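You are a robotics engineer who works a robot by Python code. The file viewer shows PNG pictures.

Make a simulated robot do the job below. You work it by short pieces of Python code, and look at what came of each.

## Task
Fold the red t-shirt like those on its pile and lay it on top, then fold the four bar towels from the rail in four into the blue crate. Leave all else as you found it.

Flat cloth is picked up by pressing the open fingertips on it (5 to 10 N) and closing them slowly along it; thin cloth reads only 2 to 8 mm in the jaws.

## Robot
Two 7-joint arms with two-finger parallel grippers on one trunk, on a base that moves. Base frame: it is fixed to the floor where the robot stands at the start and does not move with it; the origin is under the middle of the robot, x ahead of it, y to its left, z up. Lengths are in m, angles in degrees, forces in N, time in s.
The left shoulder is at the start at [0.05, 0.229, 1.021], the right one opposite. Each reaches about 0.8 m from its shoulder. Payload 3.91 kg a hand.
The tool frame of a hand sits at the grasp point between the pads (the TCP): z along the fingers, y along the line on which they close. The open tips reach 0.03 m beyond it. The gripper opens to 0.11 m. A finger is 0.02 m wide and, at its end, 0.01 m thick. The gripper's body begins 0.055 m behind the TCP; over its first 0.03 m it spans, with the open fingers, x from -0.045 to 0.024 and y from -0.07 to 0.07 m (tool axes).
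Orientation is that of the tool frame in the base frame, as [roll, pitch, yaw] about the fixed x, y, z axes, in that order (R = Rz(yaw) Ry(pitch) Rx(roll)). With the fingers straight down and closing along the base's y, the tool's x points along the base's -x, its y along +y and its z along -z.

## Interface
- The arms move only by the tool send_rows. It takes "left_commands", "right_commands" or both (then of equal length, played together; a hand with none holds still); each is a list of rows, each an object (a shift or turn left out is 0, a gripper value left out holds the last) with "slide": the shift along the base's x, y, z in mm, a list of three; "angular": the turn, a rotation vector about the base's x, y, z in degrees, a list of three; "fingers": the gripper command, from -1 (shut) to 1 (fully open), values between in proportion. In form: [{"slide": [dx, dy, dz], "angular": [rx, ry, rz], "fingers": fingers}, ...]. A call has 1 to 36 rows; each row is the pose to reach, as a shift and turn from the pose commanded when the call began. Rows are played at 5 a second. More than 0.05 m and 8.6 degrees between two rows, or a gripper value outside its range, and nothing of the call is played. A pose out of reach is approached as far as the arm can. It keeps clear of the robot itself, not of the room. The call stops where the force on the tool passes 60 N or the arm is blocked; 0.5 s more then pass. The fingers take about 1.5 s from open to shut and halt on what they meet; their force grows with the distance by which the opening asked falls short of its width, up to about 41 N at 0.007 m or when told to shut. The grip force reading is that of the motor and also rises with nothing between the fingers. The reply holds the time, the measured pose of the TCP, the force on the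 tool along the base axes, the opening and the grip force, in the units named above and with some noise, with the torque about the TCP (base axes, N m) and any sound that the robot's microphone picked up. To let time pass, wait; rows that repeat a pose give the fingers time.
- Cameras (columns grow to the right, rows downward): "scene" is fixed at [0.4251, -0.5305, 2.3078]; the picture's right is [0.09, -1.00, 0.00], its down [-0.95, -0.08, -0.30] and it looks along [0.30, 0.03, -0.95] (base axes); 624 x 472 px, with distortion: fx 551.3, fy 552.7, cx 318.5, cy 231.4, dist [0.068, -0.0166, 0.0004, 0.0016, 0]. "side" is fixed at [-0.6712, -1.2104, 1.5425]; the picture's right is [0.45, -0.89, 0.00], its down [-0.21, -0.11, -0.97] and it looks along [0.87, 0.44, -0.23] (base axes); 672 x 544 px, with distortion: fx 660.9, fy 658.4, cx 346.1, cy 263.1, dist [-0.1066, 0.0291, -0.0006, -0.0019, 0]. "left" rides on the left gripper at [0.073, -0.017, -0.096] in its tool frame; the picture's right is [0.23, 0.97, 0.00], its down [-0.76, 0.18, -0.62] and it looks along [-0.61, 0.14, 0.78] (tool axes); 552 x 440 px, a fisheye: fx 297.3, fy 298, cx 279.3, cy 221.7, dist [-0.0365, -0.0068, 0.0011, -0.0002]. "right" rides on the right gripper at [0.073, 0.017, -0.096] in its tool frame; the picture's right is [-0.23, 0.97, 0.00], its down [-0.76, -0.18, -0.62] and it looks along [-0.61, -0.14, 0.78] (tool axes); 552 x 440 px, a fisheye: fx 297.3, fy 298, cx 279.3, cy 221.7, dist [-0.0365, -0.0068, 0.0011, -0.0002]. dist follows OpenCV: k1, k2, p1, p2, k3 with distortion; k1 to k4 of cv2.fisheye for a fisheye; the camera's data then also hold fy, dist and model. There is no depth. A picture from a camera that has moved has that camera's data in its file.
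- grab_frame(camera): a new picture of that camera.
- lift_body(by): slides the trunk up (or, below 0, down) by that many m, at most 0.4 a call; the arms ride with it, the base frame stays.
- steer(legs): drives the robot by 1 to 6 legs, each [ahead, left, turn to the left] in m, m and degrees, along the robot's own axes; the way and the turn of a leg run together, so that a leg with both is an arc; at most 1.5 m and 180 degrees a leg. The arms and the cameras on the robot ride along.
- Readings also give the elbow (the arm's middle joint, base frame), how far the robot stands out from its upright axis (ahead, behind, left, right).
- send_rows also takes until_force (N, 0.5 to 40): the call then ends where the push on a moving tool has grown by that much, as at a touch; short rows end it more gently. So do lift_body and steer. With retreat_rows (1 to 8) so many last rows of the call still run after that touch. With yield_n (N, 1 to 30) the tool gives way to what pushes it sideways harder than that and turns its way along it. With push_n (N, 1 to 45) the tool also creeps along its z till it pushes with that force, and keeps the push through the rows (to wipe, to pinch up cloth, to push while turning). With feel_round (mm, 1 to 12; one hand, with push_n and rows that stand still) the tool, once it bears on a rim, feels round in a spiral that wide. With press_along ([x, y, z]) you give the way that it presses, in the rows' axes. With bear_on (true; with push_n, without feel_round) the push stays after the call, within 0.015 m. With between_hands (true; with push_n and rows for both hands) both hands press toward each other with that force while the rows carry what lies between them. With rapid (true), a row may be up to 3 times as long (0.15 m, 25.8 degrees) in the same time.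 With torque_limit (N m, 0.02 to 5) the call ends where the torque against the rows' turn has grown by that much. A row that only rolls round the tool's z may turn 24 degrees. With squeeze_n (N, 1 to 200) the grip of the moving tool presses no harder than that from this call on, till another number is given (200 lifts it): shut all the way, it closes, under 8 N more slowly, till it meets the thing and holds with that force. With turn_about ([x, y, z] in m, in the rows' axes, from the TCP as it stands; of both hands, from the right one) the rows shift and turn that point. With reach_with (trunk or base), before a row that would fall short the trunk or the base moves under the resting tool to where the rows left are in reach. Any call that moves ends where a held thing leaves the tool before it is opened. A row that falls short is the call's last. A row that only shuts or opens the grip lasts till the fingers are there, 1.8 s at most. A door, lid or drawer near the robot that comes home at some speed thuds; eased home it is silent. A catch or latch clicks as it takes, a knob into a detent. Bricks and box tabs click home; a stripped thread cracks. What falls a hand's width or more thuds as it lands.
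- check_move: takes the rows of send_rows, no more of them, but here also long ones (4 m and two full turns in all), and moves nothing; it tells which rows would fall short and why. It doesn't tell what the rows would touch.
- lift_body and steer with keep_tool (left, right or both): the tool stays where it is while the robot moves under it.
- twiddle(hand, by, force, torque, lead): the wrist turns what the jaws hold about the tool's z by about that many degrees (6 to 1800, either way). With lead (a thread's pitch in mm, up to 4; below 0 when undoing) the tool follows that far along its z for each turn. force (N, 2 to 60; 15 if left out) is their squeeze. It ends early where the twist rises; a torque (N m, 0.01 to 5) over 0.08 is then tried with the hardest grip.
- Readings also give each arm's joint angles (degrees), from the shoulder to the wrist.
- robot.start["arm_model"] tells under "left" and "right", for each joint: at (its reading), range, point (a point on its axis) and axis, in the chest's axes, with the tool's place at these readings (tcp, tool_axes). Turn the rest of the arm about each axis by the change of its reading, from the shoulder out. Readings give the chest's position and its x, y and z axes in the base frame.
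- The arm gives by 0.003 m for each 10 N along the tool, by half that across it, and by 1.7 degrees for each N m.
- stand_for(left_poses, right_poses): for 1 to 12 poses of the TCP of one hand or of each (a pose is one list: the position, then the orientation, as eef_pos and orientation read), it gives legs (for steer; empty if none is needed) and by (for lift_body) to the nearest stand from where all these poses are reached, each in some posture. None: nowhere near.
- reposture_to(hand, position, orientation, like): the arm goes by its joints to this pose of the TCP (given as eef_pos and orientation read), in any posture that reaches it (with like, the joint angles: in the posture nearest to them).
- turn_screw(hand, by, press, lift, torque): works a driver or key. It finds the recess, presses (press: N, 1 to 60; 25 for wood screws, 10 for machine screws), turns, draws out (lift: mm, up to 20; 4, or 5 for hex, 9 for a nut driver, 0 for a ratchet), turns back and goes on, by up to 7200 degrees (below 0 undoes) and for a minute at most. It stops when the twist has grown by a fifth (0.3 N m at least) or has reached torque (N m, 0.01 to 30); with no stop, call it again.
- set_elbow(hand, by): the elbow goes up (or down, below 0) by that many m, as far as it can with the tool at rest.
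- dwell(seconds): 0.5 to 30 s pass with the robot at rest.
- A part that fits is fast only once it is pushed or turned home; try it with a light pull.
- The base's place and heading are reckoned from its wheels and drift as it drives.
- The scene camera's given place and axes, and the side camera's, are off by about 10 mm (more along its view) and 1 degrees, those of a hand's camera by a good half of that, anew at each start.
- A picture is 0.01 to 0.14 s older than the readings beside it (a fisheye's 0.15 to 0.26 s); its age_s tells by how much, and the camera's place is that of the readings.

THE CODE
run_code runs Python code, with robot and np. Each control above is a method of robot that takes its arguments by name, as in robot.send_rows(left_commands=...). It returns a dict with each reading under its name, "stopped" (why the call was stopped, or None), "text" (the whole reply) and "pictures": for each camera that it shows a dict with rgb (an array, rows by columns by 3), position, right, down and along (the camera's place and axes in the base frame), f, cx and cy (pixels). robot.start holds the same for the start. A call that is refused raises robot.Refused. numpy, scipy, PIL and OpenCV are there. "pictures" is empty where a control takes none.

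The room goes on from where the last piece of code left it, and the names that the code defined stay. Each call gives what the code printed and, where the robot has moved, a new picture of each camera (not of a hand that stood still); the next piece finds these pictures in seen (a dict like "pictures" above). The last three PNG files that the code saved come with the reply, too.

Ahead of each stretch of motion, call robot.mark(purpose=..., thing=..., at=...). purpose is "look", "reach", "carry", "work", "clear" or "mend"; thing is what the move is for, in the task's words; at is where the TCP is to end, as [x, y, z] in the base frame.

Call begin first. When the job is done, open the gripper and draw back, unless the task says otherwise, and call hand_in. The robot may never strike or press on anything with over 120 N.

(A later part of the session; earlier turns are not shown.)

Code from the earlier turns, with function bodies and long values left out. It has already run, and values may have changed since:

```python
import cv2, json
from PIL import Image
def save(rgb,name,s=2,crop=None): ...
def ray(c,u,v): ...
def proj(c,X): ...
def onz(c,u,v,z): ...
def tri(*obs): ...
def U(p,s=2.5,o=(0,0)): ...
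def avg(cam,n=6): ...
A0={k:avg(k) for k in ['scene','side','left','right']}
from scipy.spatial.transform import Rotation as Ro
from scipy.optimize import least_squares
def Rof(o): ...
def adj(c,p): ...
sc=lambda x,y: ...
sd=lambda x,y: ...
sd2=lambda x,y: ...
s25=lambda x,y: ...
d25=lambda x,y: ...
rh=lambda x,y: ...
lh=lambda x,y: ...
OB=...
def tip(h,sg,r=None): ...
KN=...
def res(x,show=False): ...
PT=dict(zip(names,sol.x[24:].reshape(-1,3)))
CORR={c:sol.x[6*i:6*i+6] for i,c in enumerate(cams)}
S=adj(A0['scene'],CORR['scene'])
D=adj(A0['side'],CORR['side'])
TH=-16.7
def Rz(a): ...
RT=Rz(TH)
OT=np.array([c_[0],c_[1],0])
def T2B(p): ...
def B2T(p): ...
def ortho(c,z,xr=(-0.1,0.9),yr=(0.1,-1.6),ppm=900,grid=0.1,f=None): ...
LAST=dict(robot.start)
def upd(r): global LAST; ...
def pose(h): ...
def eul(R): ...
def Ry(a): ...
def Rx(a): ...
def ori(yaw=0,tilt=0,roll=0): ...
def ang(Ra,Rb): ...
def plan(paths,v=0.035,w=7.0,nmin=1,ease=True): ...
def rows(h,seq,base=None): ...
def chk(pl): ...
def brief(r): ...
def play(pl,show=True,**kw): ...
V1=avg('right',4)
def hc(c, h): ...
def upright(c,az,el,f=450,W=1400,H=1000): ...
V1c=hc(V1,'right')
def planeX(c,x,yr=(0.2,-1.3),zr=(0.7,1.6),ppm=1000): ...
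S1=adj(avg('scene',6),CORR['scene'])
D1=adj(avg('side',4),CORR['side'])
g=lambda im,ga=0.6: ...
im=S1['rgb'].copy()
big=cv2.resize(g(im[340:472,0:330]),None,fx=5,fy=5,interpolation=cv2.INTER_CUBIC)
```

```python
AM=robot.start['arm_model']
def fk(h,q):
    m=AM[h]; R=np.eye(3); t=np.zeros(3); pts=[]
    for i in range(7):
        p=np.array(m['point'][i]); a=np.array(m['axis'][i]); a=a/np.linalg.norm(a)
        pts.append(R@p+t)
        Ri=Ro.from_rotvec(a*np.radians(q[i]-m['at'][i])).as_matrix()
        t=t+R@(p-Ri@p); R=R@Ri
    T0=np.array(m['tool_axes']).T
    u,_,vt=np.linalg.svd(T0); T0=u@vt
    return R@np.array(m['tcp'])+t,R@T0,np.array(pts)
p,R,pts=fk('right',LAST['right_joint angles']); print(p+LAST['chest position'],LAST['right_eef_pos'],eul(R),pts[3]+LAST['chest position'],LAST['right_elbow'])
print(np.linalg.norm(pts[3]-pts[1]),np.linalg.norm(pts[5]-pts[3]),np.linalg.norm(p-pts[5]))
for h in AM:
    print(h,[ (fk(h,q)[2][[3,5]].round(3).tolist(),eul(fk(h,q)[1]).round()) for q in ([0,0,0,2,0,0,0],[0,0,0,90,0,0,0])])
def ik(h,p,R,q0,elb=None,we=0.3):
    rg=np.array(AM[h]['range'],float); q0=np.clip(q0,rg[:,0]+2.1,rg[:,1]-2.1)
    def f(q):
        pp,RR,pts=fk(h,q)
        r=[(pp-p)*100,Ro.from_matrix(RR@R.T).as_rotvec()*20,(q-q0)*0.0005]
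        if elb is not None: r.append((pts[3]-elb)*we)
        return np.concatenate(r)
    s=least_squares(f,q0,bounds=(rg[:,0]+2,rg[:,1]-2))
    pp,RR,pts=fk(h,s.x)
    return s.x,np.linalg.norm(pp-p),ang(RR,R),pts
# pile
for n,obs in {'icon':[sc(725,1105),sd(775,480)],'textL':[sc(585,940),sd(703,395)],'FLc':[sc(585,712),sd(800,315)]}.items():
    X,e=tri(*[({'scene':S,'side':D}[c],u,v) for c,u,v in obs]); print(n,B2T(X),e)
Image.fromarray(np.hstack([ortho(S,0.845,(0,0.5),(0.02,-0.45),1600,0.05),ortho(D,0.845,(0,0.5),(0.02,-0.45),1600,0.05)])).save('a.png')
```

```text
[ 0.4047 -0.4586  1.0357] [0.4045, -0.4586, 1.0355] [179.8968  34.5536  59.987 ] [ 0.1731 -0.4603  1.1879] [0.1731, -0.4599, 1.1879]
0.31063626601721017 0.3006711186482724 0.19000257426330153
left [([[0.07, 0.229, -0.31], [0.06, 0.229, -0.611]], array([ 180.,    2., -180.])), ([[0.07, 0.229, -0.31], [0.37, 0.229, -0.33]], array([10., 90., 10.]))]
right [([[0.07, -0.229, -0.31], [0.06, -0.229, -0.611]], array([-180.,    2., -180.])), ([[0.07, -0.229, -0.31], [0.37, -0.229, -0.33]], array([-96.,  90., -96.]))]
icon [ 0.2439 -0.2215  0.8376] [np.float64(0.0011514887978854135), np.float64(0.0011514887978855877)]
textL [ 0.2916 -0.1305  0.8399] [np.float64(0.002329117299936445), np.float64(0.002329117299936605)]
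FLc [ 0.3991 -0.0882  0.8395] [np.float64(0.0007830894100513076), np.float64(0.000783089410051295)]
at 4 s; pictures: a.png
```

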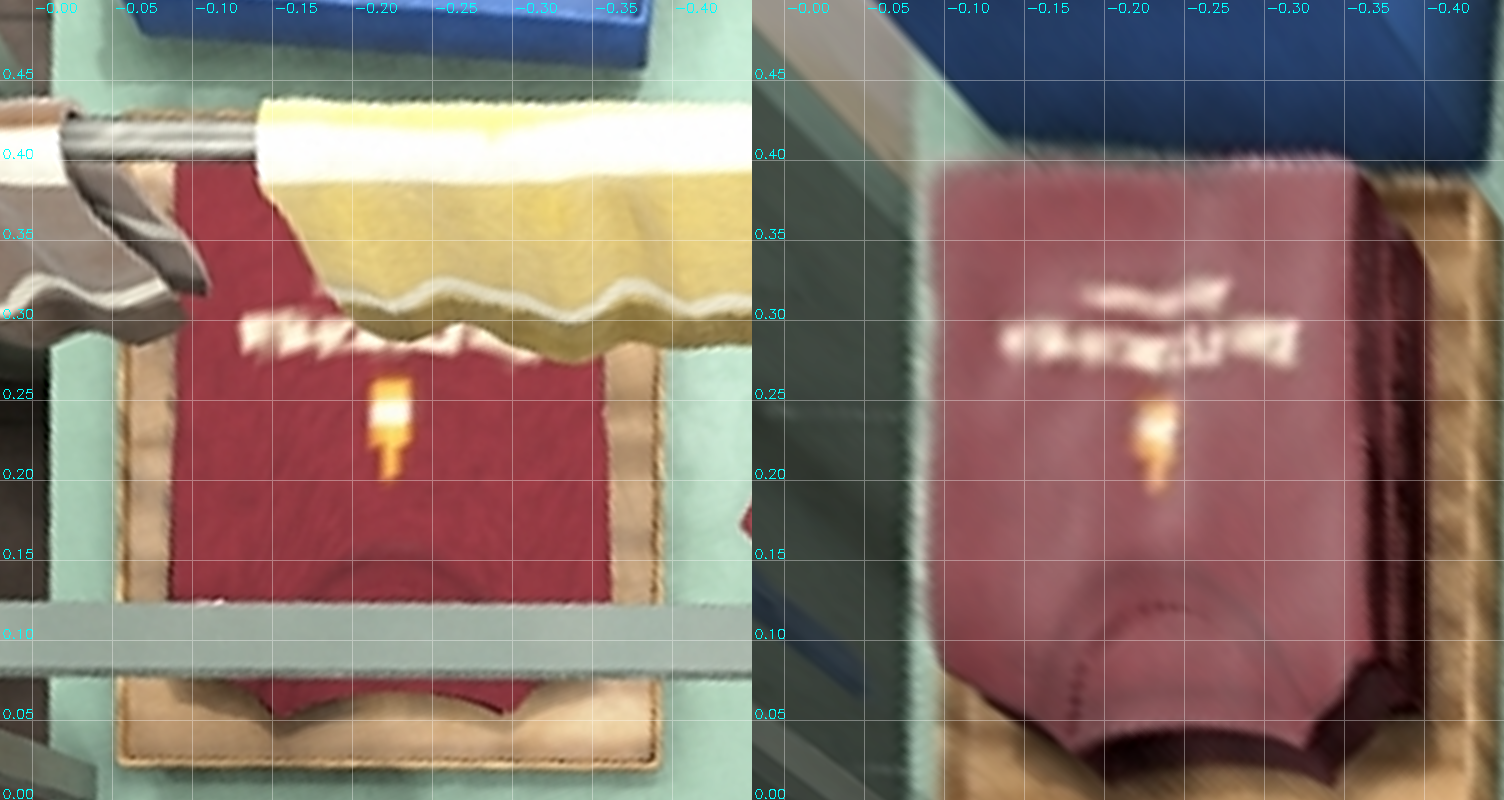

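```python
def oro(yaw=0,tilt=0,roll=0): return ori(yaw,tilt,roll)@Rz(180)   # camera on the outer side
TRV={}
for h,sg in (('left',1),('right',-1)):
    pT=np.array([0.34,sg*0.17,-0.20]); RTv=oro(0,65)
    q,e,a,pts=ik(h,pT,RTv,np.array([-20,10,0,120,0,60,0.]),elb=np.array([-0.07,sg*0.25,-0.28]))
    TRV[h]=(pT,RTv,q); print(h,q.round(),e,a,pts[3],pts[5])
q0=np.array(LAST['left_joint angles']); q1=TRV['left'][2]; ch=np.array(LAST['chest position'])
for s in np.linspace(0,1,11):
    p,R,pts=fk('left',q0+s*(q1-q0)); print(round(s,1),B2T(p+ch),B2T(pts[3]+ch),B2T(pts[5]+ch))
```

```text
left [ -26.    3.  -27.  142.  -43.  -53. -151.] 0.04329065069828928 7.97195677405943 [-0.0694  0.2383 -0.2867] [ 0.1866  0.1338 -0.1682]
right [  -6.   30.  -46.  142.  -44.  -77. -125.] 0.04327819376786637 7.968681291209374 [ 0.0352 -0.37   -0.2764] [ 0.1866 -0.1339 -0.1681]
0.0 [-0.2725  0.0943  1.1521] [-0.5032  0.2725  1.2636] [-0.273   0.0957  1.3421]
0.1 [-0.2398  0.0866  1.0408] [-0.4453  0.2897  1.1993] [-0.237   0.0751  1.2304]
0.2 [-0.2301  0.0602  0.945 ] [-0.4072  0.3014  1.1206] [-0.2364  0.0543  1.1348]
0.3 [-0.2357  0.0195  0.8741] [-0.3919  0.3067  1.0339] [-0.258   0.0388  1.0618]
0.4 [-0.2473 -0.0238  0.8338] [-0.4007  0.3051  0.9462] [-0.2895  0.0331  1.0101]
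0.5 [-0.2554 -0.0531  0.8216] [-0.4329  0.297   0.8643] [-0.3229  0.0392  0.9733]
0.6 [-0.2554 -0.0525  0.8251] [-0.4861  0.2829  0.7951] [-0.3559  0.0565  0.944 ]
0.7 [-0.2528 -0.014   0.8274] [-0.5562  0.2642  0.744 ] [-0.3902  0.0823  0.9166]
0.8 [-0.2626  0.0582  0.8178] [-0.6376  0.2424  0.7156] [-0.4298  0.1126  0.8898]
0.9 [-0.2996  0.1495  0.8   ] [-0.7238  0.2195  0.7121] [-0.4774  0.1433  0.8667]
1.0 [-0.3671  0.2402  0.7902] [-0.8077  0.1975  0.7343] [-0.5326  0.171   0.8528]
at 4 s; pictures: none, as the robot has not moved
```

```python
for h,sg in (('left',1),('right',-1)):
    RTv=ori(0,35); pT=np.array([0.175,sg*0.20,-0.21])+0.19*RTv[:,2]
    q,e,a,pts=ik(h,pT,RTv,np.array([-20,10,0,120,0,-60,0.]),elb=np.array([-0.10,sg*0.26,-0.28]))
    TRV[h]=(pT,RTv,q); print(h,pT,q.round(),e,a,pts[3],pts[5])
q0=np.array(LAST['left_joint angles']); q1=TRV['left'][2]; ch=np.array(LAST['chest position'])+[0,0,.15]
for s in np.linspace(0,1,6):
    p,R,pts=fk('left',q0+s*(q1-q0)); print(round(s,1),B2T(p+ch),B2T(pts[3]+ch),B2T(pts[5]+ch))
# shirt frame: along from the neck, lateral to the left
SO=np.array([0.031,-0.835,0]); SA=3.3
def SH(a,l,z): return SO+Rz(SA)@np.array([a,l,z])
def Tor(R): return RT@R
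def tochest(pB,RB,cT,hd,z):
    Rb=Rz(TH+hd); c=T2B([cT[0],cT[1],z]); return Rb.T@(pB-c),Rb.T@RB,c,Rb
q=np.array([120,60,-100,90,-80,100,10.])
for l,z,tl,rl in [(0.33,0.93,0,0),(0.33,0.833,0,0),(0.15,0.95,10,-10),(-0.023,0.84,20,-15)]:
    p,R,c,Rb=tochest(T2B(SH(.2,l,z)),Tor(oro(SA,tl,rl)),(-0.30,-0.22),16.7,1.17)
    q,e,a,pts=ik('right',p,R,q); print(SH(.2,l,z),q.round(),round(e,4),round(a,1),B2T(c+Rb@pts[3]),B2T(c+Rb@pts[5]))
```

```text
left [ 0.284   0.2    -0.3656] [-36.   6. -10. 140.  -8. -69.  11.] 4.285174144497704e-07 9.003345683395663e-05 [-0.1157  0.2573 -0.2612] [ 0.175   0.1999 -0.21  ]
right [ 0.284  -0.2    -0.3656] [-36.   6. -10. 140.  -8. -69.  11.] 4.2757558778004694e-07 8.99211516513611e-05 [-0.1156 -0.2572 -0.2613] [ 0.1751 -0.2001 -0.2099]
0.0 [-0.2725  0.0943  1.3021] [-0.5032  0.2725  1.4136] [-0.273   0.0957  1.4921]
0.2 [-0.2563  0.0486  1.1017] [-0.405   0.3048  1.2613] [-0.235   0.0585  1.2903]
0.4 [-0.2866 -0.0202  0.9948] [-0.4075  0.3094  1.0772] [-0.2768  0.0546  1.1692]
0.6 [-0.2921 -0.027   0.9515] [-0.5109  0.286   0.9257] [-0.3339  0.1021  1.0846]
0.8 [-0.3127  0.0845  0.8766] [-0.6809  0.2445  0.8613] [-0.4246  0.1735  1.0017]
1.0 [-0.4583  0.2623  0.8054] [-0.8575  0.2023  0.9098] [-0.5626  0.231   0.961 ]
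[ 0.2117 -0.494   0.93  ] [ 102.   76. -113.  104.  -90.   78.   41.] 0.0 0.0 [-0.0139 -0.6831  1.1815] [ 0.2116 -0.494   1.12  ]
[ 0.2117 -0.494   0.833 ] [  91.   71. -118.   98.  -94.   63.   41.] 0.0 0.0 [ 0.0084 -0.6669  1.1617] [ 0.2116 -0.494   1.023 ]
[ 0.222  -0.6737  0.95  ] [ 100.   94. -105.   97. -104.   78.   17.] 0.0 0.0 [-0.101  -0.7236  1.164 ] [ 0.1871 -0.6431  1.1342]
[ 0.232  -0.8464  0.84  ] [  86.   90. -120.   63.  -85.   36.  -13.] 0.0 0.0 [-0.0837 -0.718   1.1589] [ 0.1644 -0.804   1.0124]
at 4 s; pictures: none, as the robot has not moved
```

```python
def chestF():
    return np.array(LAST['chest position']),np.array(LAST['chest axes']).T
def travel(h):
    c,Rb=chestF(); pT,RTv,q=TRV[h]
    return upd(robot.reposture_to(hand=h,position=(c+Rb@pT).tolist(),orientation=eul(Rb@RTv).tolist(),like=q.tolist()))
G0=T2B(SH(.2,.328,.93))
robot.mark(purpose='reach',thing='red t-shirt, left sleeve',at=G0.tolist())
upd(robot.lift_body(by=0.15))
r=travel('left'); brief(r)
N1=T2B([-0.30,-0.22,0]); print('N1',N1)
p1=G0-N1*[1,1,0]
pl=plan({'right':[(p1,Tor(oro(SA)),-0.09)]}); print(len(pl['right']),chk(pl))
r=play(pl)
```

```text
t=13.2 stop=None
 l T[-0.4581  0.2624  0.8056] rpy[179.9, 35.1, 179.9] F[-0.3, 0.3, -0.2] w=0.1101 gf=0.1 elbT[-0.86  0.2   0.91] q[-36, 6, -10, 140, -8, -69, 12]
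 r T[-0.153  -0.3334  1.1853] rpy[179.9, 34.7, 60.1] F[0.3, -1.4, 0.5] w=0.1101 gf=0.0 elbT[-0.37 -0.4   1.34] q[148, 50, -143, 89, -80, 115, -43]
 base [0.0017, 0.0059, 0.3] chest [0.0001, 0.0002, 1.1713] out [0.51, 0.3, 0.31, 0.53]
N1 [ 0.2969 -0.3076  0.    ]
13 every row is in reach
t=16.3 stop=None
 l T[-0.4581  0.2626  0.8054] rpy[179.9, 35.1, 179.9] F[-0.2, 0.6, -0.4] w=0.1101 gf=0.1 elbT[-0.86  0.2   0.91] q[-36, 6, -10, 140, -8, -69, 12]
 r T[-0.1612 -0.2867  0.9295] rpy[-179.9, 0.3, -13.4] F[-0.1, -0.2, -0.3] w=0.0504 gf=0.1 elbT[-0.38 -0.47  1.19] q[110, 75, -123, 104, -88, 76, 40]
 base [0.0017, 0.0059, 0.3] chest [0.0001, 0.0002, 1.1715] out [0.5, 0.3, 0.31, 0.59]
 right joints allow a turn about the tool's z of: [130.0, -210.0]
at 16 s; pictures: scene, right, left, side
```

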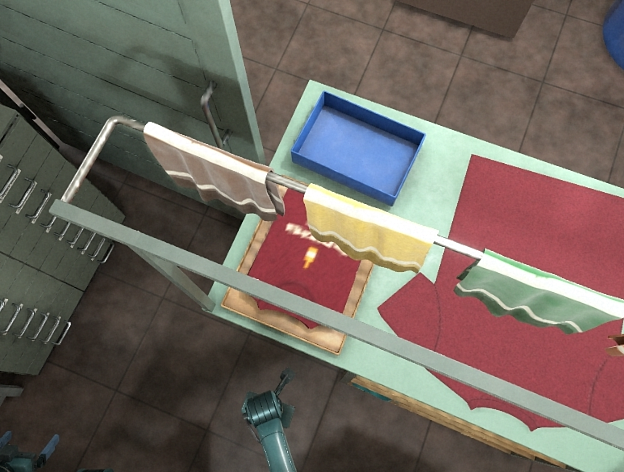

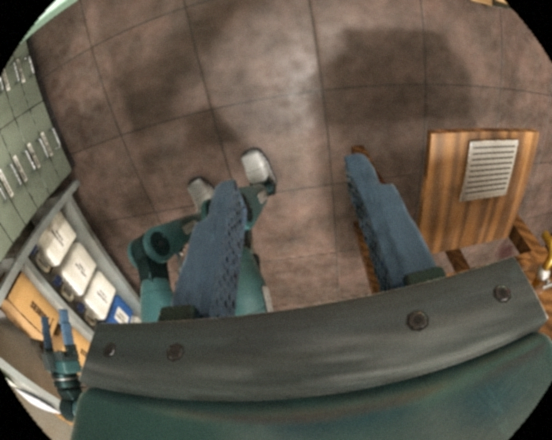

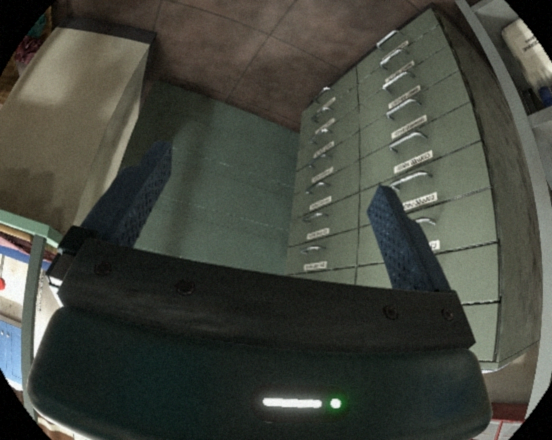

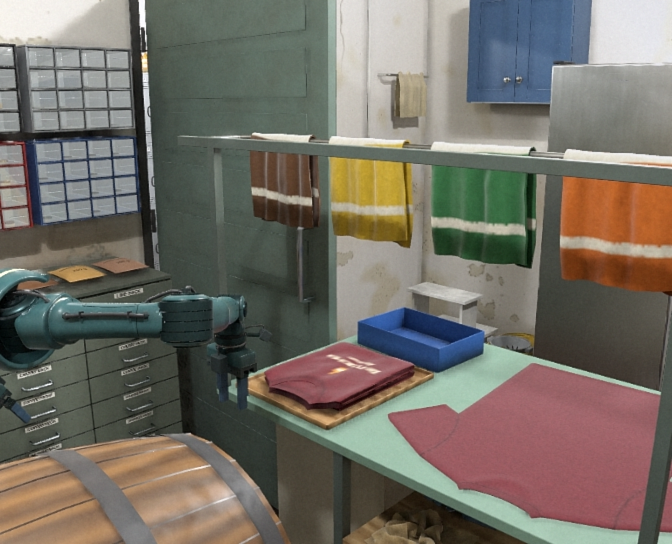

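```python
V2=hc(avg('right',4),'right'); save(g(V2['rgb'],0.75),'a.png',3)
Image.fromarray(ortho(V2,0,(-2.0,0.2),(1.0,-1.4),550,0.2)).save('b.png')
for n,a,b in [('shelfNL',(668,110),(429,131)),('shelfNR',(845,342),(539,130))]:
    X,e=tri((V1c,*U(a,3)),(V2,*b)); print(n,B2T(X),e)
```

```text
shelfNL [-0.3147 -0.5479  0.5283] [np.float64(0.004720054926448822), np.float64(0.004720054926448728)]
shelfNR [-0.4324 -1.1854  0.276 ] [np.float64(0.0038020139059230184), np.float64(0.0038020139059232604)]
at 16 s; pictures: a.png, b.png
```

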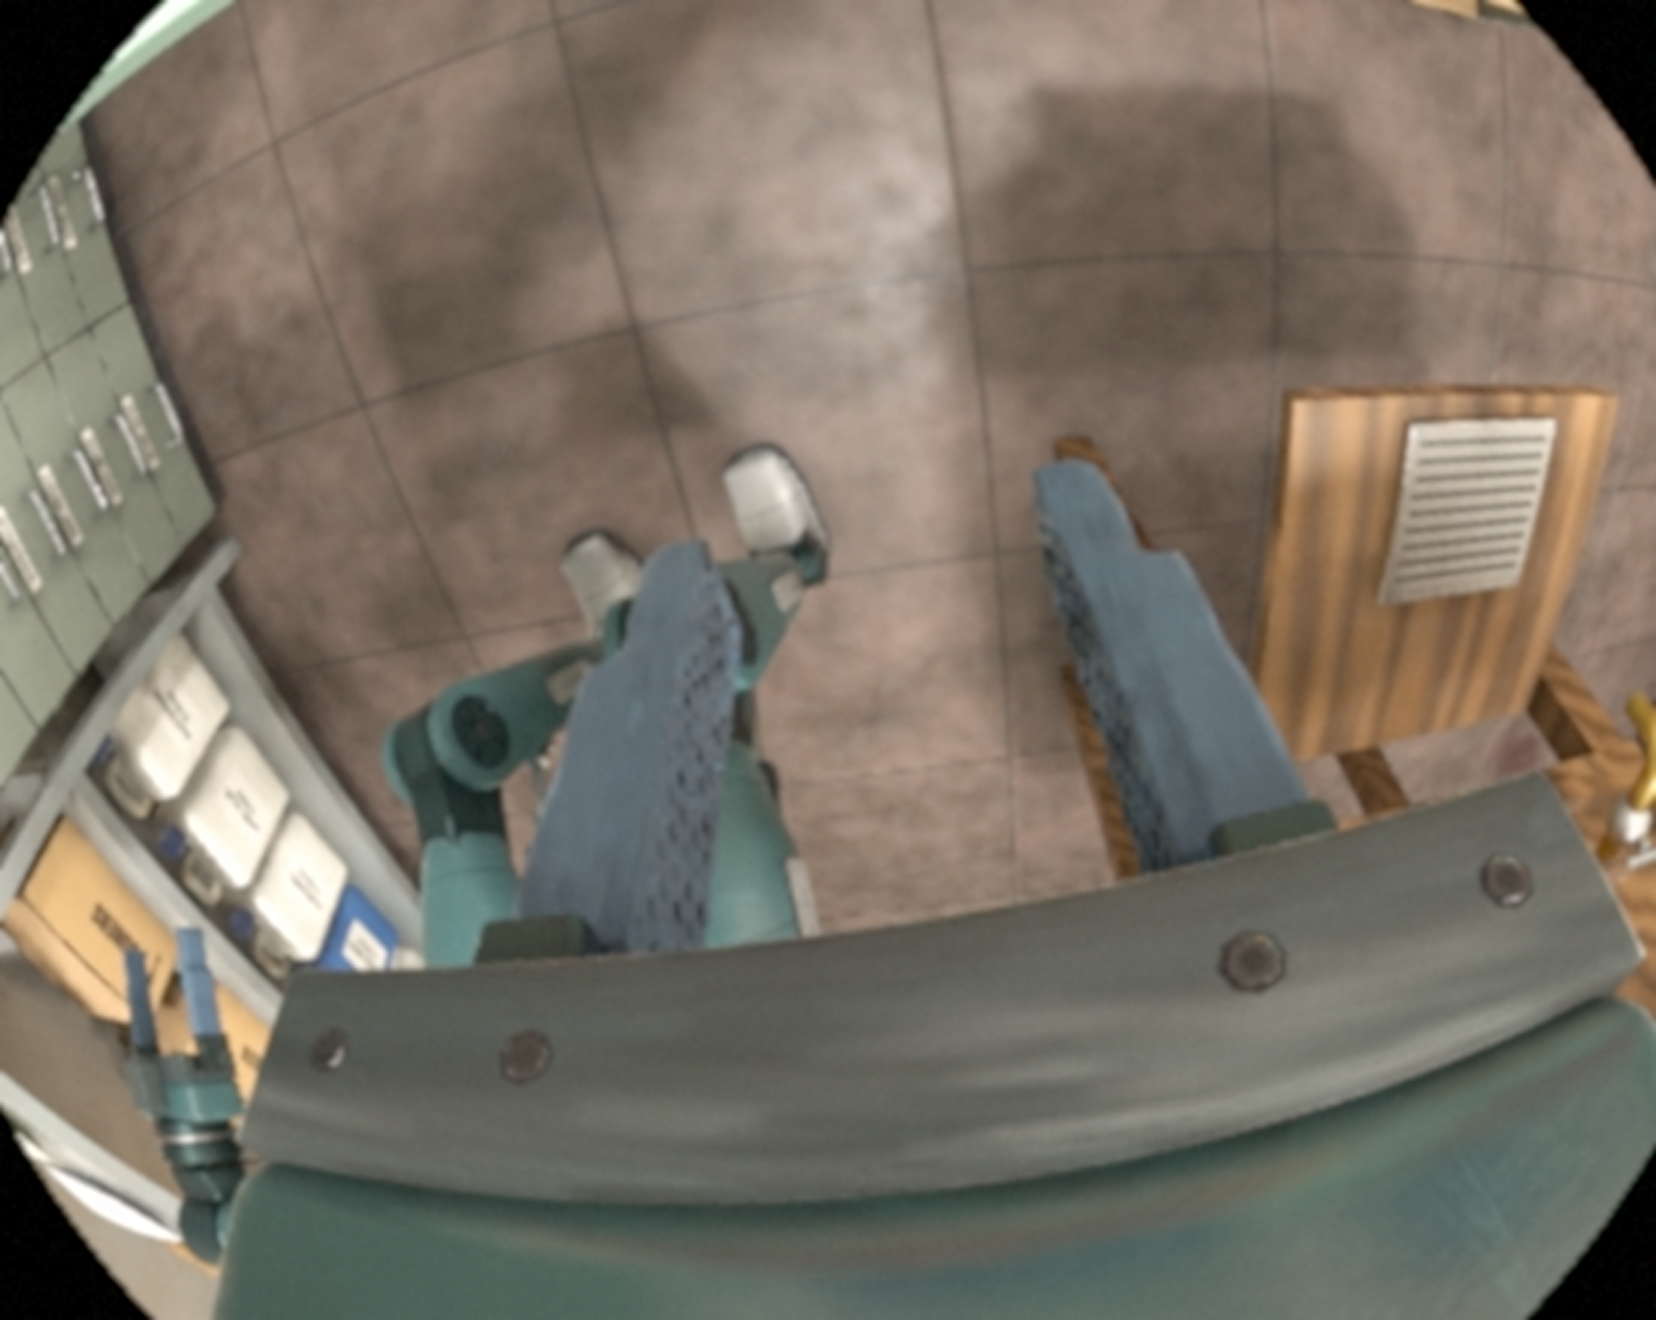

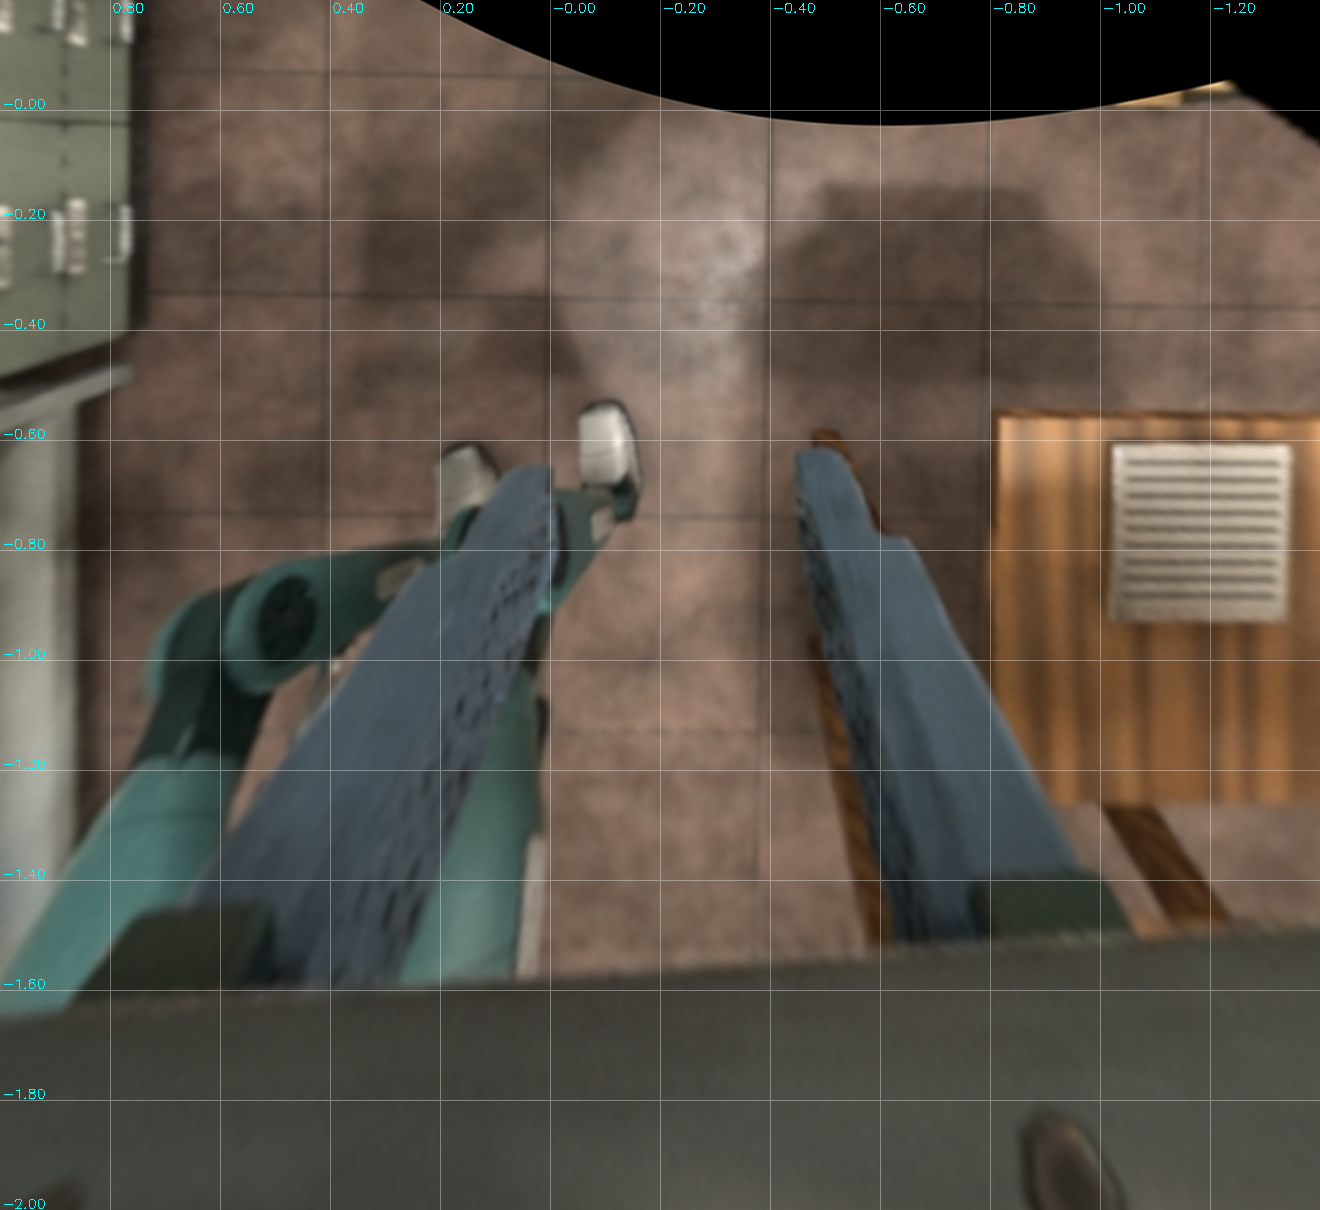

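```python
r=upd(robot.steer(legs=[[0.297,-0.308,0]])); brief(r)
V3=hc(avg('right',4),'right'); S2=adj(avg('scene',3),CORR['scene']); D2=adj(avg('side',3),CORR['side'])
Image.fromarray(ortho(V3,0.805,(-0.05,0.4),(-0.25,-0.85),1800,0.05)).save('a.png')
```

```text
t=19.5 stop=None
 l T[-0.0887  0.0536  0.8056] rpy[179.9, 35.2, 179.8] F[-0.1, 0.5, -0.1] w=0.1101 gf=0.1 elbT[-0.49 -0.01  0.91] q[-36, 6, -10, 140, -8, -69, 12]
 r T[ 0.2069 -0.4966  0.9304] rpy[-179.9, 0.3, -13.6] F[-0.1, -0.8, -0.3] w=0.0504 gf=0.0 elbT[-0.02 -0.68  1.19] q[110, 75, -123, 104, -88, 76, 40]
 base [0.2978, -0.309, -0.4] chest [0.2932, -0.3057, 1.1714] out [0.5, 0.3, 0.31, 0.59]
at 20 s; pictures: scene, right, left, side, a.png
```

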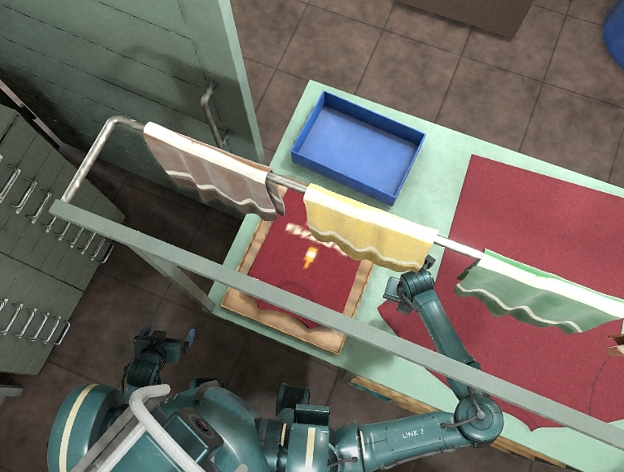

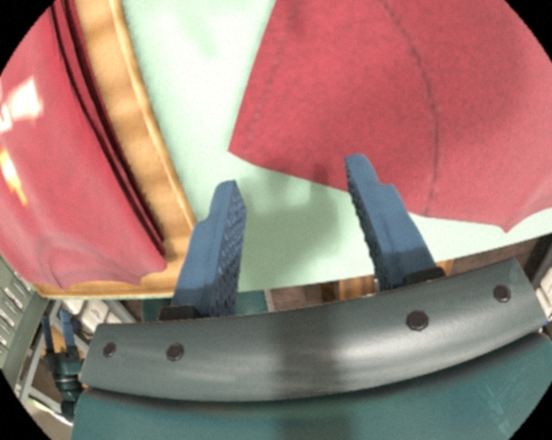

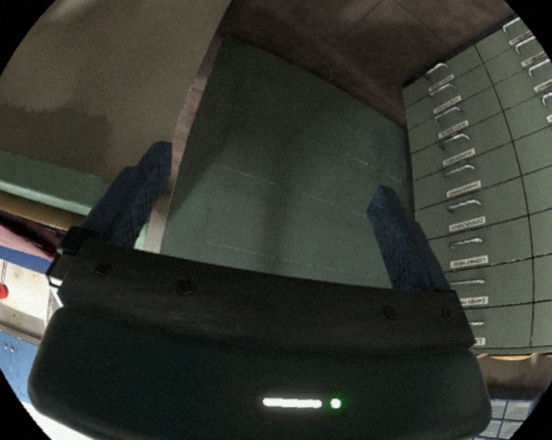

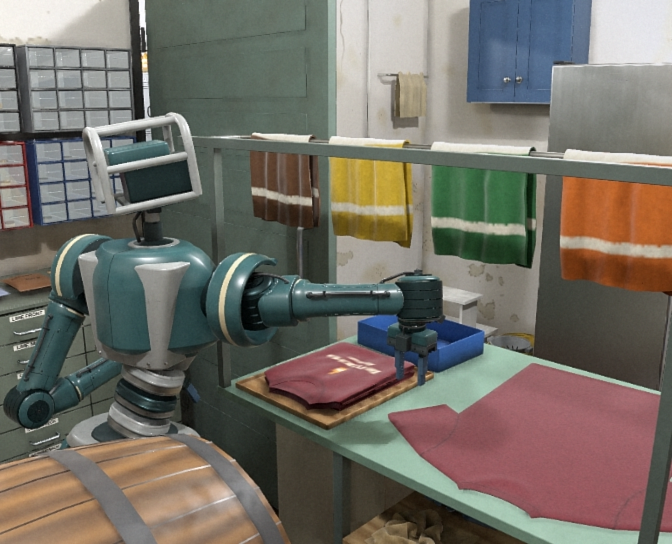

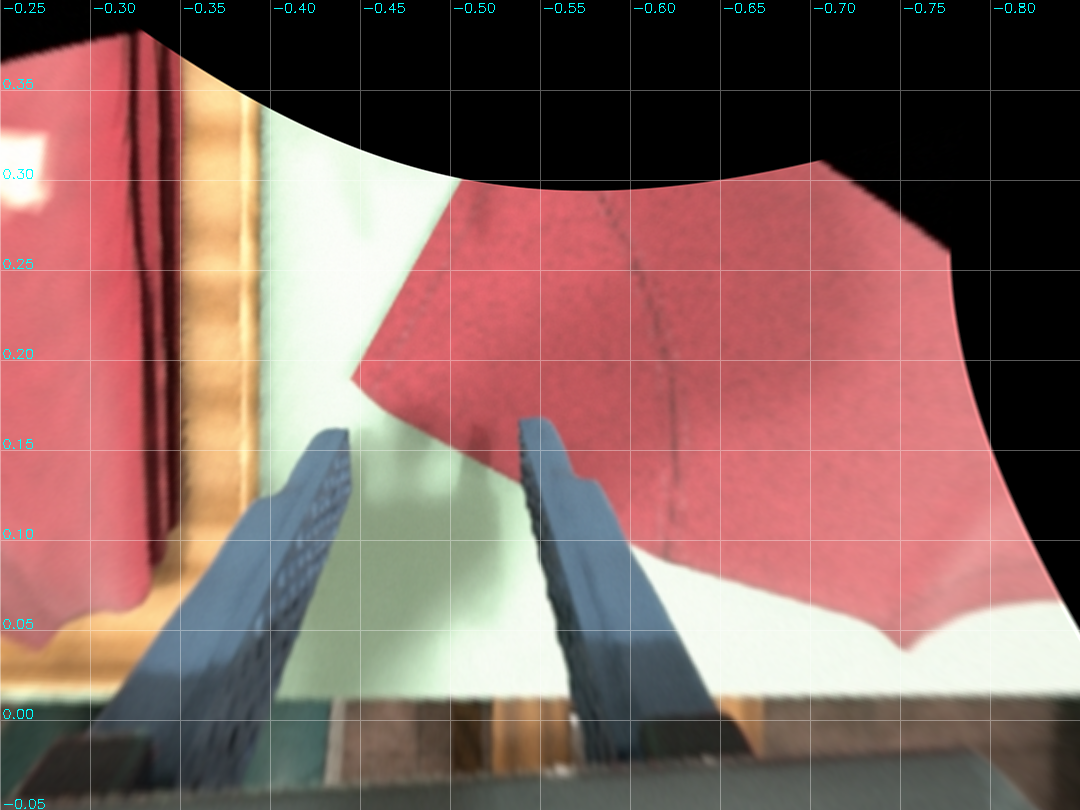

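```python
from scipy import ndimage as ndi
def floorpts(c,maxd=1.7,th=0.035):
    im=c['rgb'].astype(float); gr=np.log(im.mean(2)+8)
    sm=ndi.gaussian_filter(im,(3,3,0)); r_,g_,b_=sm[...,0],sm[...,1],sm[...,2]
    s=0.9
    Hxx=ndi.gaussian_filter(gr,s,order=(0,2));Hyy=ndi.gaussian_filter(gr,s,order=(2,0));Hxy=ndi.gaussian_filter(gr,s,order=(1,1))
    Gx=ndi.gaussian_filter(gr,s,order=(0,1));Gy=ndi.gaussian_filter(gr,s,order=(1,0))
    l=(Hxx+Hyy)/2+np.sqrt(((Hxx-Hyy)/2)**2+Hxy**2); a=0.5*np.arctan2(2*Hxy,Hxx-Hyy); nx,ny=np.cos(a),np.sin(a)
    t=-(Gx*nx+Gy*ny)/np.maximum(l,1e-6)
    col=(r_/g_>1.06)&(r_/g_<1.42)&(g_/b_>0.95)&(g_/b_<1.3)&(r_>35)
    col=ndi.binary_erosion(col,iterations=3)
    m=(l>th*0.5)&(np.abs(t*nx)<.5)&(np.abs(t*ny)<.5)&col
    lab,n=ndi.label(m,np.ones((3,3))); sz=np.bincount(lab.ravel()); m&=sz[lab]>=10
    v,u=np.nonzero(m); return np.c_[u+(t*nx)[m],v+(t*ny)[m]]
def rays(c,uv):
    if c.get('model')=='fisheye':
        xd=(uv[:,0]-c['cx'])/c['f']; yd=(uv[:,1]-c['cy'])/c['fy']; td=np.hypot(xd,yd); k=c['dist']; t=td.copy()
        for _ in range(8): t-=(t*(1+k[0]*t**2+k[1]*t**4+k[2]*t**6+k[3]*t**8)-td)/(1+3*k[0]*t**2+5*k[1]*t**4+7*k[2]*t**6+9*k[3]*t**8)
        s=np.sin(t)/np.maximum(td,1e-9); d=np.c_[xd*s,yd*s,np.cos(t)]
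    else:
        K=np.array([[c['f'],0,c['cx']],[0,c['fy'],c['cy']],[0,0,1.]])
        d=np.c_[cv2.undistortPoints(uv.reshape(-1,1,2).astype(float),K,np.array(c['dist']))[:,0],np.ones(len(uv))]
    return d
def back(c,d,z):
    w=d@np.array([c['right'],c['down'],c['along']]); t=(z-c['position'][2])/np.minimum(w[:,2],-1e-3); return c['position']+w*t[:,None]
def raw(c,h):
    # undo hc
    p=CORR[h]; R=np.array([c['right'],c['down'],c['along']]).T; c0=adj(A0[h],p); R0=np.array([c0['right'],c0['down'],c0['along']]).T; M=R@R0.T
    return adj(c,np.r_[-M@p[:3],-M@p[3:]])
V2r=raw(V2,'right'); V3r=raw(V3,'right'); print(V3r['position'],seen['right']['position'],V3r['along'],seen['right']['along'])
VW={'scene':('scene',A0['scene']),'right':('right',A0['right']),'left':('left',A0['left']),'V1':('right',V1),'V2':('right',V2r),'V3':('right',V3r)}
FP={}
ims=[]
for k,(h,c) in VW.items():
    uv=floorpts(c); d=rays(c,uv); cc=adj(c,CORR[h]) if h=='scene' else hc(c,h)
    X=(back(cc,d,0)-OT)@RT; ex=(X[:,0]-0.042+.2)%.4-.2; ey=(X[:,1]+.023+.2)%.4-.2
    dist=np.linalg.norm(back(cc,d,0)-cc['position'],axis=1)
    ok=(np.minimum(abs(ex),abs(ey))<0.035)&(np.maximum(abs(ex),abs(ey))>0.05)&((dist<2.2)|(h=='scene'))
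    FP[k]=(d[ok],dist[ok]); im=c['rgb'].copy()
    for (u,v),o in zip(uv,ok): im[int(round(v)),int(round(u))]=(0,255,0) if o else (255,0,0)
    ims.append(cv2.resize(im,(552,440))); print(k,ok.sum(),len(ok))
Image.fromarray(np.vstack([np.hstack(ims[:3]),np.hstack(ims[3:])])).save('a.png')
save(V3['rgb'],'b.png',5,(170,110,420,260))
```

```text
[ 0.7701 -0.7529  1.025 ] [ 0.7701 -0.7529  1.025 ] [-0.5608  0.2818 -0.7786] [-0.5608  0.2818 -0.7786]
scene 1323 2242
right 748 1513
left 844 1463
V1 502 2606
V2 1217 2332
V3 14 112
at 20 s; pictures: a.png, b.png
```

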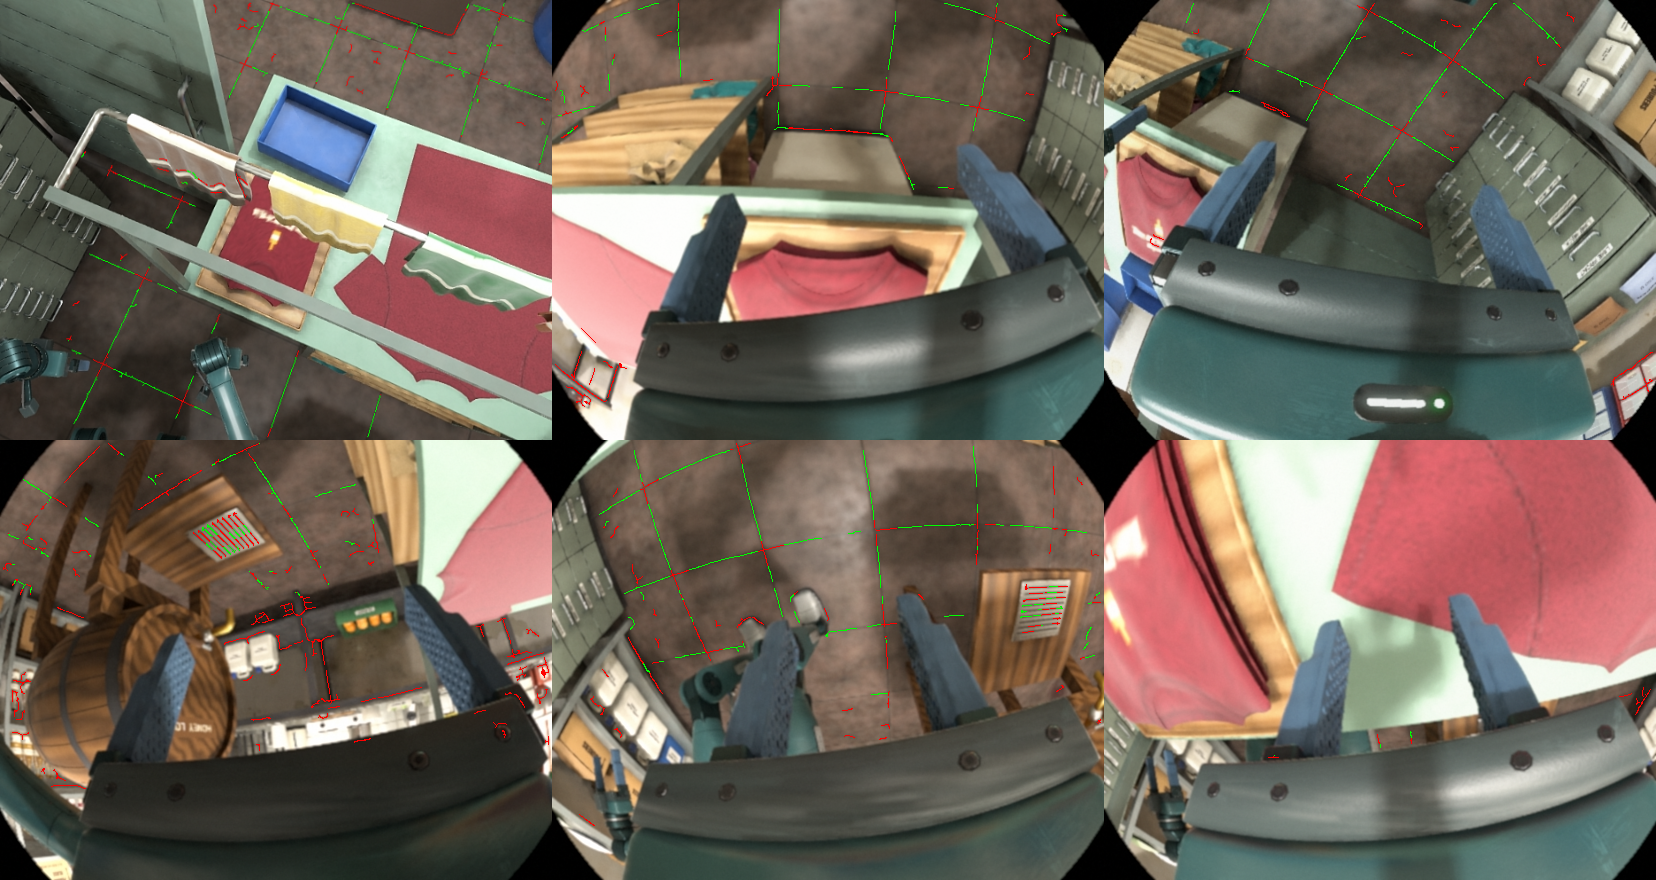

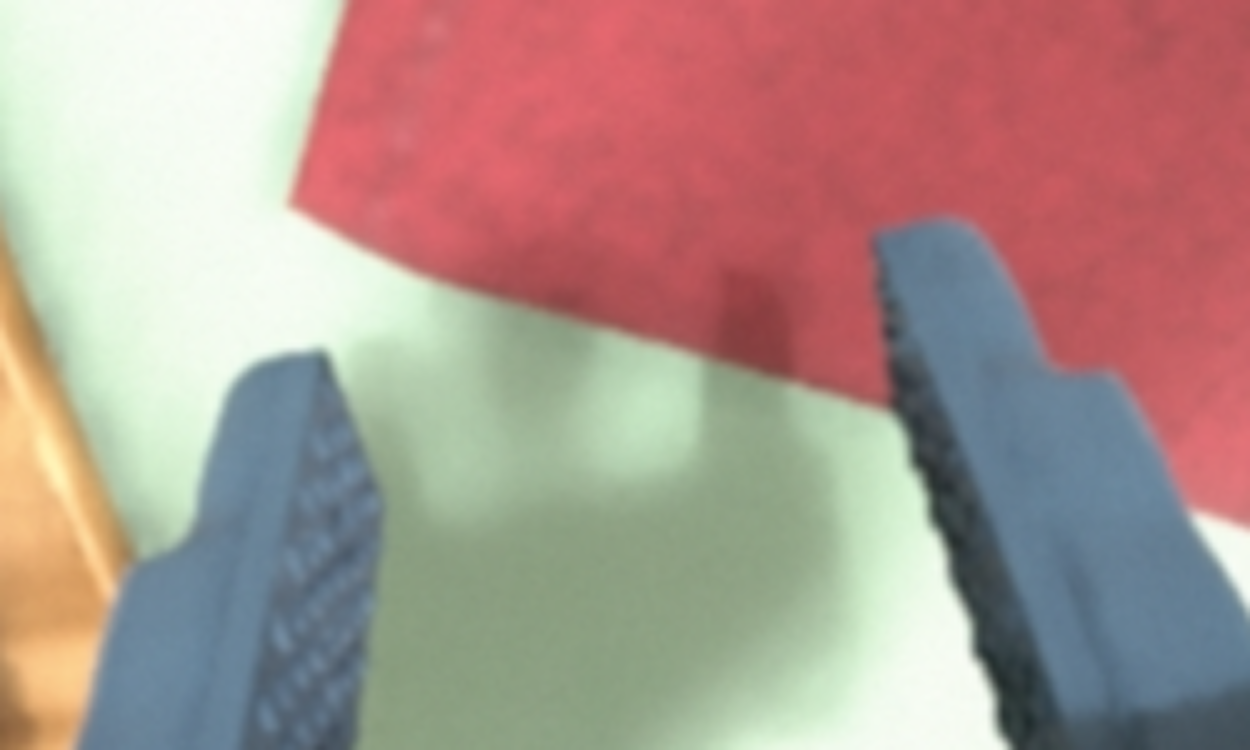

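```python
TC={'left':(np.array([0.073,-0.017,-0.096]),),'right':(np.array([0.073,0.017,-0.096]),)}
def camR(c): return np.array([c['right'],c['down'],c['along']]).T
TCR={h:Rof(robot.start[h+'_orientation']).T@camR(robot.start['pictures'][h]) for h in TC}
def hcp(c,h,p):
    M=camR(c)@TCR[h].T   # tool axes
    return adj(c,np.r_[M@p[:3],M@p[3:]])
def toolcam(h):
    c=dict(A0[h]); c['position']=TC[h][0]; c['right'],c['down'],c['along']=TCR[h].T; return c
u5=lambda x,y:U((x,y),5,(170,110)); u3=lambda x,y:U((x,y),3)
FT={'right':[((.01,-.0252,.03),u5(326,350)),((-.01,-.0252,.03),u5(383,495)),((.01,.0252,.03),u5(873,237)),((.01,-.055,.03),u3(544,580)),((-.01,-.055,.03),u3(585,660)),((.01,.055,.03),u3(1216,440)),((-.01,.055,.03),u3(1218,540))],
'left':[((.01,-.055,.03),u3(518,428)),((-.01,-.055,.03),u3(515,525)),((.01,.055,.03),u3(1140,558)),((-.01,.055,.03),u3(1100,640))]}
for h in FT: print(h,[np.round(proj(toolcam(h),np.array(X))[0]-uv,1) for X,uv in FT[h]])
OB2={k:list(v) for k,v in OB.items() if k not in('t1','t2')}
OB2['slvL_out'].append(('V3',*u5(288,206))); OB2['neckL']+= [('V1',*U((338,155),6,(380,110))),('V3',506.5,232.5)]
OB2['shelfNL']=[('V1',*u3(668,110)),('V2',*u3(1287,397))]
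names2=list(OB2); vw=['right','left','V1','V2','V3']
def getC(x):
    C={'scene':adj(A0['scene'],x[0:6]),'side':adj(A0['side'],x[6:12])}
    for i,k in enumerate(vw):
        h,c=VW[k]; C[k]=adj(hcp(c,h,x[12:18] if h=='left' else x[18:24]),x[24+6*i:30+6*i])
    return C
def res2(x,show=False):
    C=getC(x); gx,gy,ga,gp=x[54:58]; X=x[58:].reshape(-1,3); r=[]
    for i in range(4):
        s=1 if i<2 else .6; r+=list(x[6*i:6*i+3]/(0.008*s))+list(x[6*i+3:6*i+6]/(0.8*s))
    for i,k in enumerate(vw):
        r+=list(x[24+6*i:27+6*i]/(np.array([.008,.008,.002]) if k=='V3' else 0.0025))+list(x[27+6*i:30+6*i]/0.25)
    for n,Xi in zip(names2,X):
        for c,u,v in OB2[n]:
            e=proj(C[c],Xi)[0]-[u,v]; r+=list(e/0.8)
            if show and np.abs(e).max()>1.2: print(n,c,e)
    z=[X[names2.index(n)][2] for n in ['crNRb','crNLb','tabNL']]+[X[names2.index(n)][2]-0.004 for n in ['slvL_out','slvL_in','pit','hemL','neckL','neckR']]
    r+=list((np.array(z)-np.mean(z))/0.002)
    for Xk,(c,u,v) in KN: r+=list((proj(C[c],Xk)[0]-[u,v])/2.0)
    for h in FT:
        tc=adj(toolcam(h),x[12:18] if h=='left' else x[18:24])
        for Xk,uv in FT[h]:
            e=proj(tc,np.array(Xk))[0]-uv; r+=list(e/1.5)
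            if show: print('tip',h,e)
    for k in ['scene','right','left','V1','V2']:
        d,dist=FP[k]; Y=((back(C[k],d[::4],0)-OT)@RT)@Rz(ga)
        ex=(Y[:,0]-gx+gp/2)%gp-gp/2; ey=(Y[:,1]-gy+gp/2)%gp-gp/2
        e=np.where(abs(ex)<abs(ey),ex,ey)/(dist[::4]/C[k]['f'])
        e=np.sign(e)*np.sqrt(np.log1p((e/1.0)**2))*0.5
        r+=list(e)
        if show: print(k,np.median(abs(e)))
    return np.array(r)
x0=np.r_[CORR['scene'],CORR['side'],np.zeros(42),0.042,-0.023,0,0.4,np.array([PT[n] if n in PT else T2B([-.315,-.548,.53]) for n in names2]).ravel()]
sol2=least_squares(res2,x0,x_scale='jac',loss='soft_l1',max_nfev=60)
res2(sol2.x,True); print(sol2.x[:54].reshape(-1,6),sol2.x[54:58])
for n,X in zip(names2,sol2.x[58:].reshape(-1,3)): print(n,B2T(X))
```

```text
right [array([-9.8, -4.9]), array([-9. , -1.7]), array([-17.2,  -3.4]), array([-8.3, -5.3]), array([-7.5, -2.4]), array([-18.1,  -2.7]), array([-17.2,  -0.9])]
left [array([-0.3,  1.2]), array([-0.8,  3.9]), array([6.6, 1.9]), array([5.4, 4.1])]
yelL side [ 2.4345 -0.1096]
tip right [ 1.2513 -2.0204]
tip right [2.0426 2.4379]
tip right [-0.9698 -1.2243]
tip right [-0.8966 -1.8731]
tip right [0.4635 2.1714]
tip right [-0.9958 -0.4821]
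tip right [-1.2934  2.0435]
tip left [ 0.0992 -0.4333]
tip left [-0.6922  1.2561]
tip left [ 0.5211 -1.0002]
tip left [-0.1634  0.3252]
scene 0.05925133750055902
right 0.1506005006876013
left 0.09836815526954673
V1 0.42524292604708497
V2 0.15689671397096602
[[-0.0006  0.0064 -0.0039  0.0543  0.0759  0.1312]
 [ 0.0078 -0.0045  0.0028 -0.1319  0.4493 -0.5653]
 [ 0.0023 -0.0009 -0.0042 -0.6683 -0.3981 -0.4163]
 [-0.0002 -0.0072  0.0064 -0.2861 -0.1642  0.1118]
 [-0.0002 -0.0002  0.0014  0.0188  0.1838 -0.2761]
 [ 0.0001  0.0011 -0.0008  0.21   -0.0689  0.0586]
 [ 0.0015  0.0005 -0.      0.1305  0.317   0.4408]
 [-0.0017 -0.0017  0.0017 -0.1744  0.4521 -0.0087]
 [-0.0091  0.0044 -0.     -0.0088  0.0429 -0.1132]] [ 0.0419 -0.0161 -0.3826  0.3985]
crFL [ 0.7115 -0.0757  0.8711]
crFR [ 0.6888 -0.3979  0.8704]
crNR [ 0.4764 -0.3829  0.8702]
crNL [ 0.4982 -0.0592  0.8708]
crNRb [ 0.4754 -0.3815  0.7987]
crNLb [ 0.4968 -0.0604  0.7984]
trayNL [ 0.0284 -0.0442  0.8091]
trayNR [ 0.025  -0.3887  0.8126]
slvL_out [ 0.1779 -0.4437  0.8021]
slvL_in [ 0.3178 -0.5182  0.8026]
pit [ 0.3017 -0.5668  0.801 ]
pnR [ 0.0581 -0.2959  0.8252]
pnL [ 0.0516 -0.1511  0.8297]
hemL [ 0.7139 -0.547   0.8011]
neckL [ 0.0264 -0.7556  0.8015]
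neckR [ 0.0348 -0.9101  0.802 ]
grnL [ 0.1924 -0.5435  1.4585]
yelL [ 0.1975 -0.2459  1.459 ]
beamend [0.0071 0.1268 1.4562]
tabNL [0.0013 0.0028 0.7987]
shelfNL [-0.3009 -0.5344  0.5673]
at 20 s; pictures: none, as the robot has not moved
```

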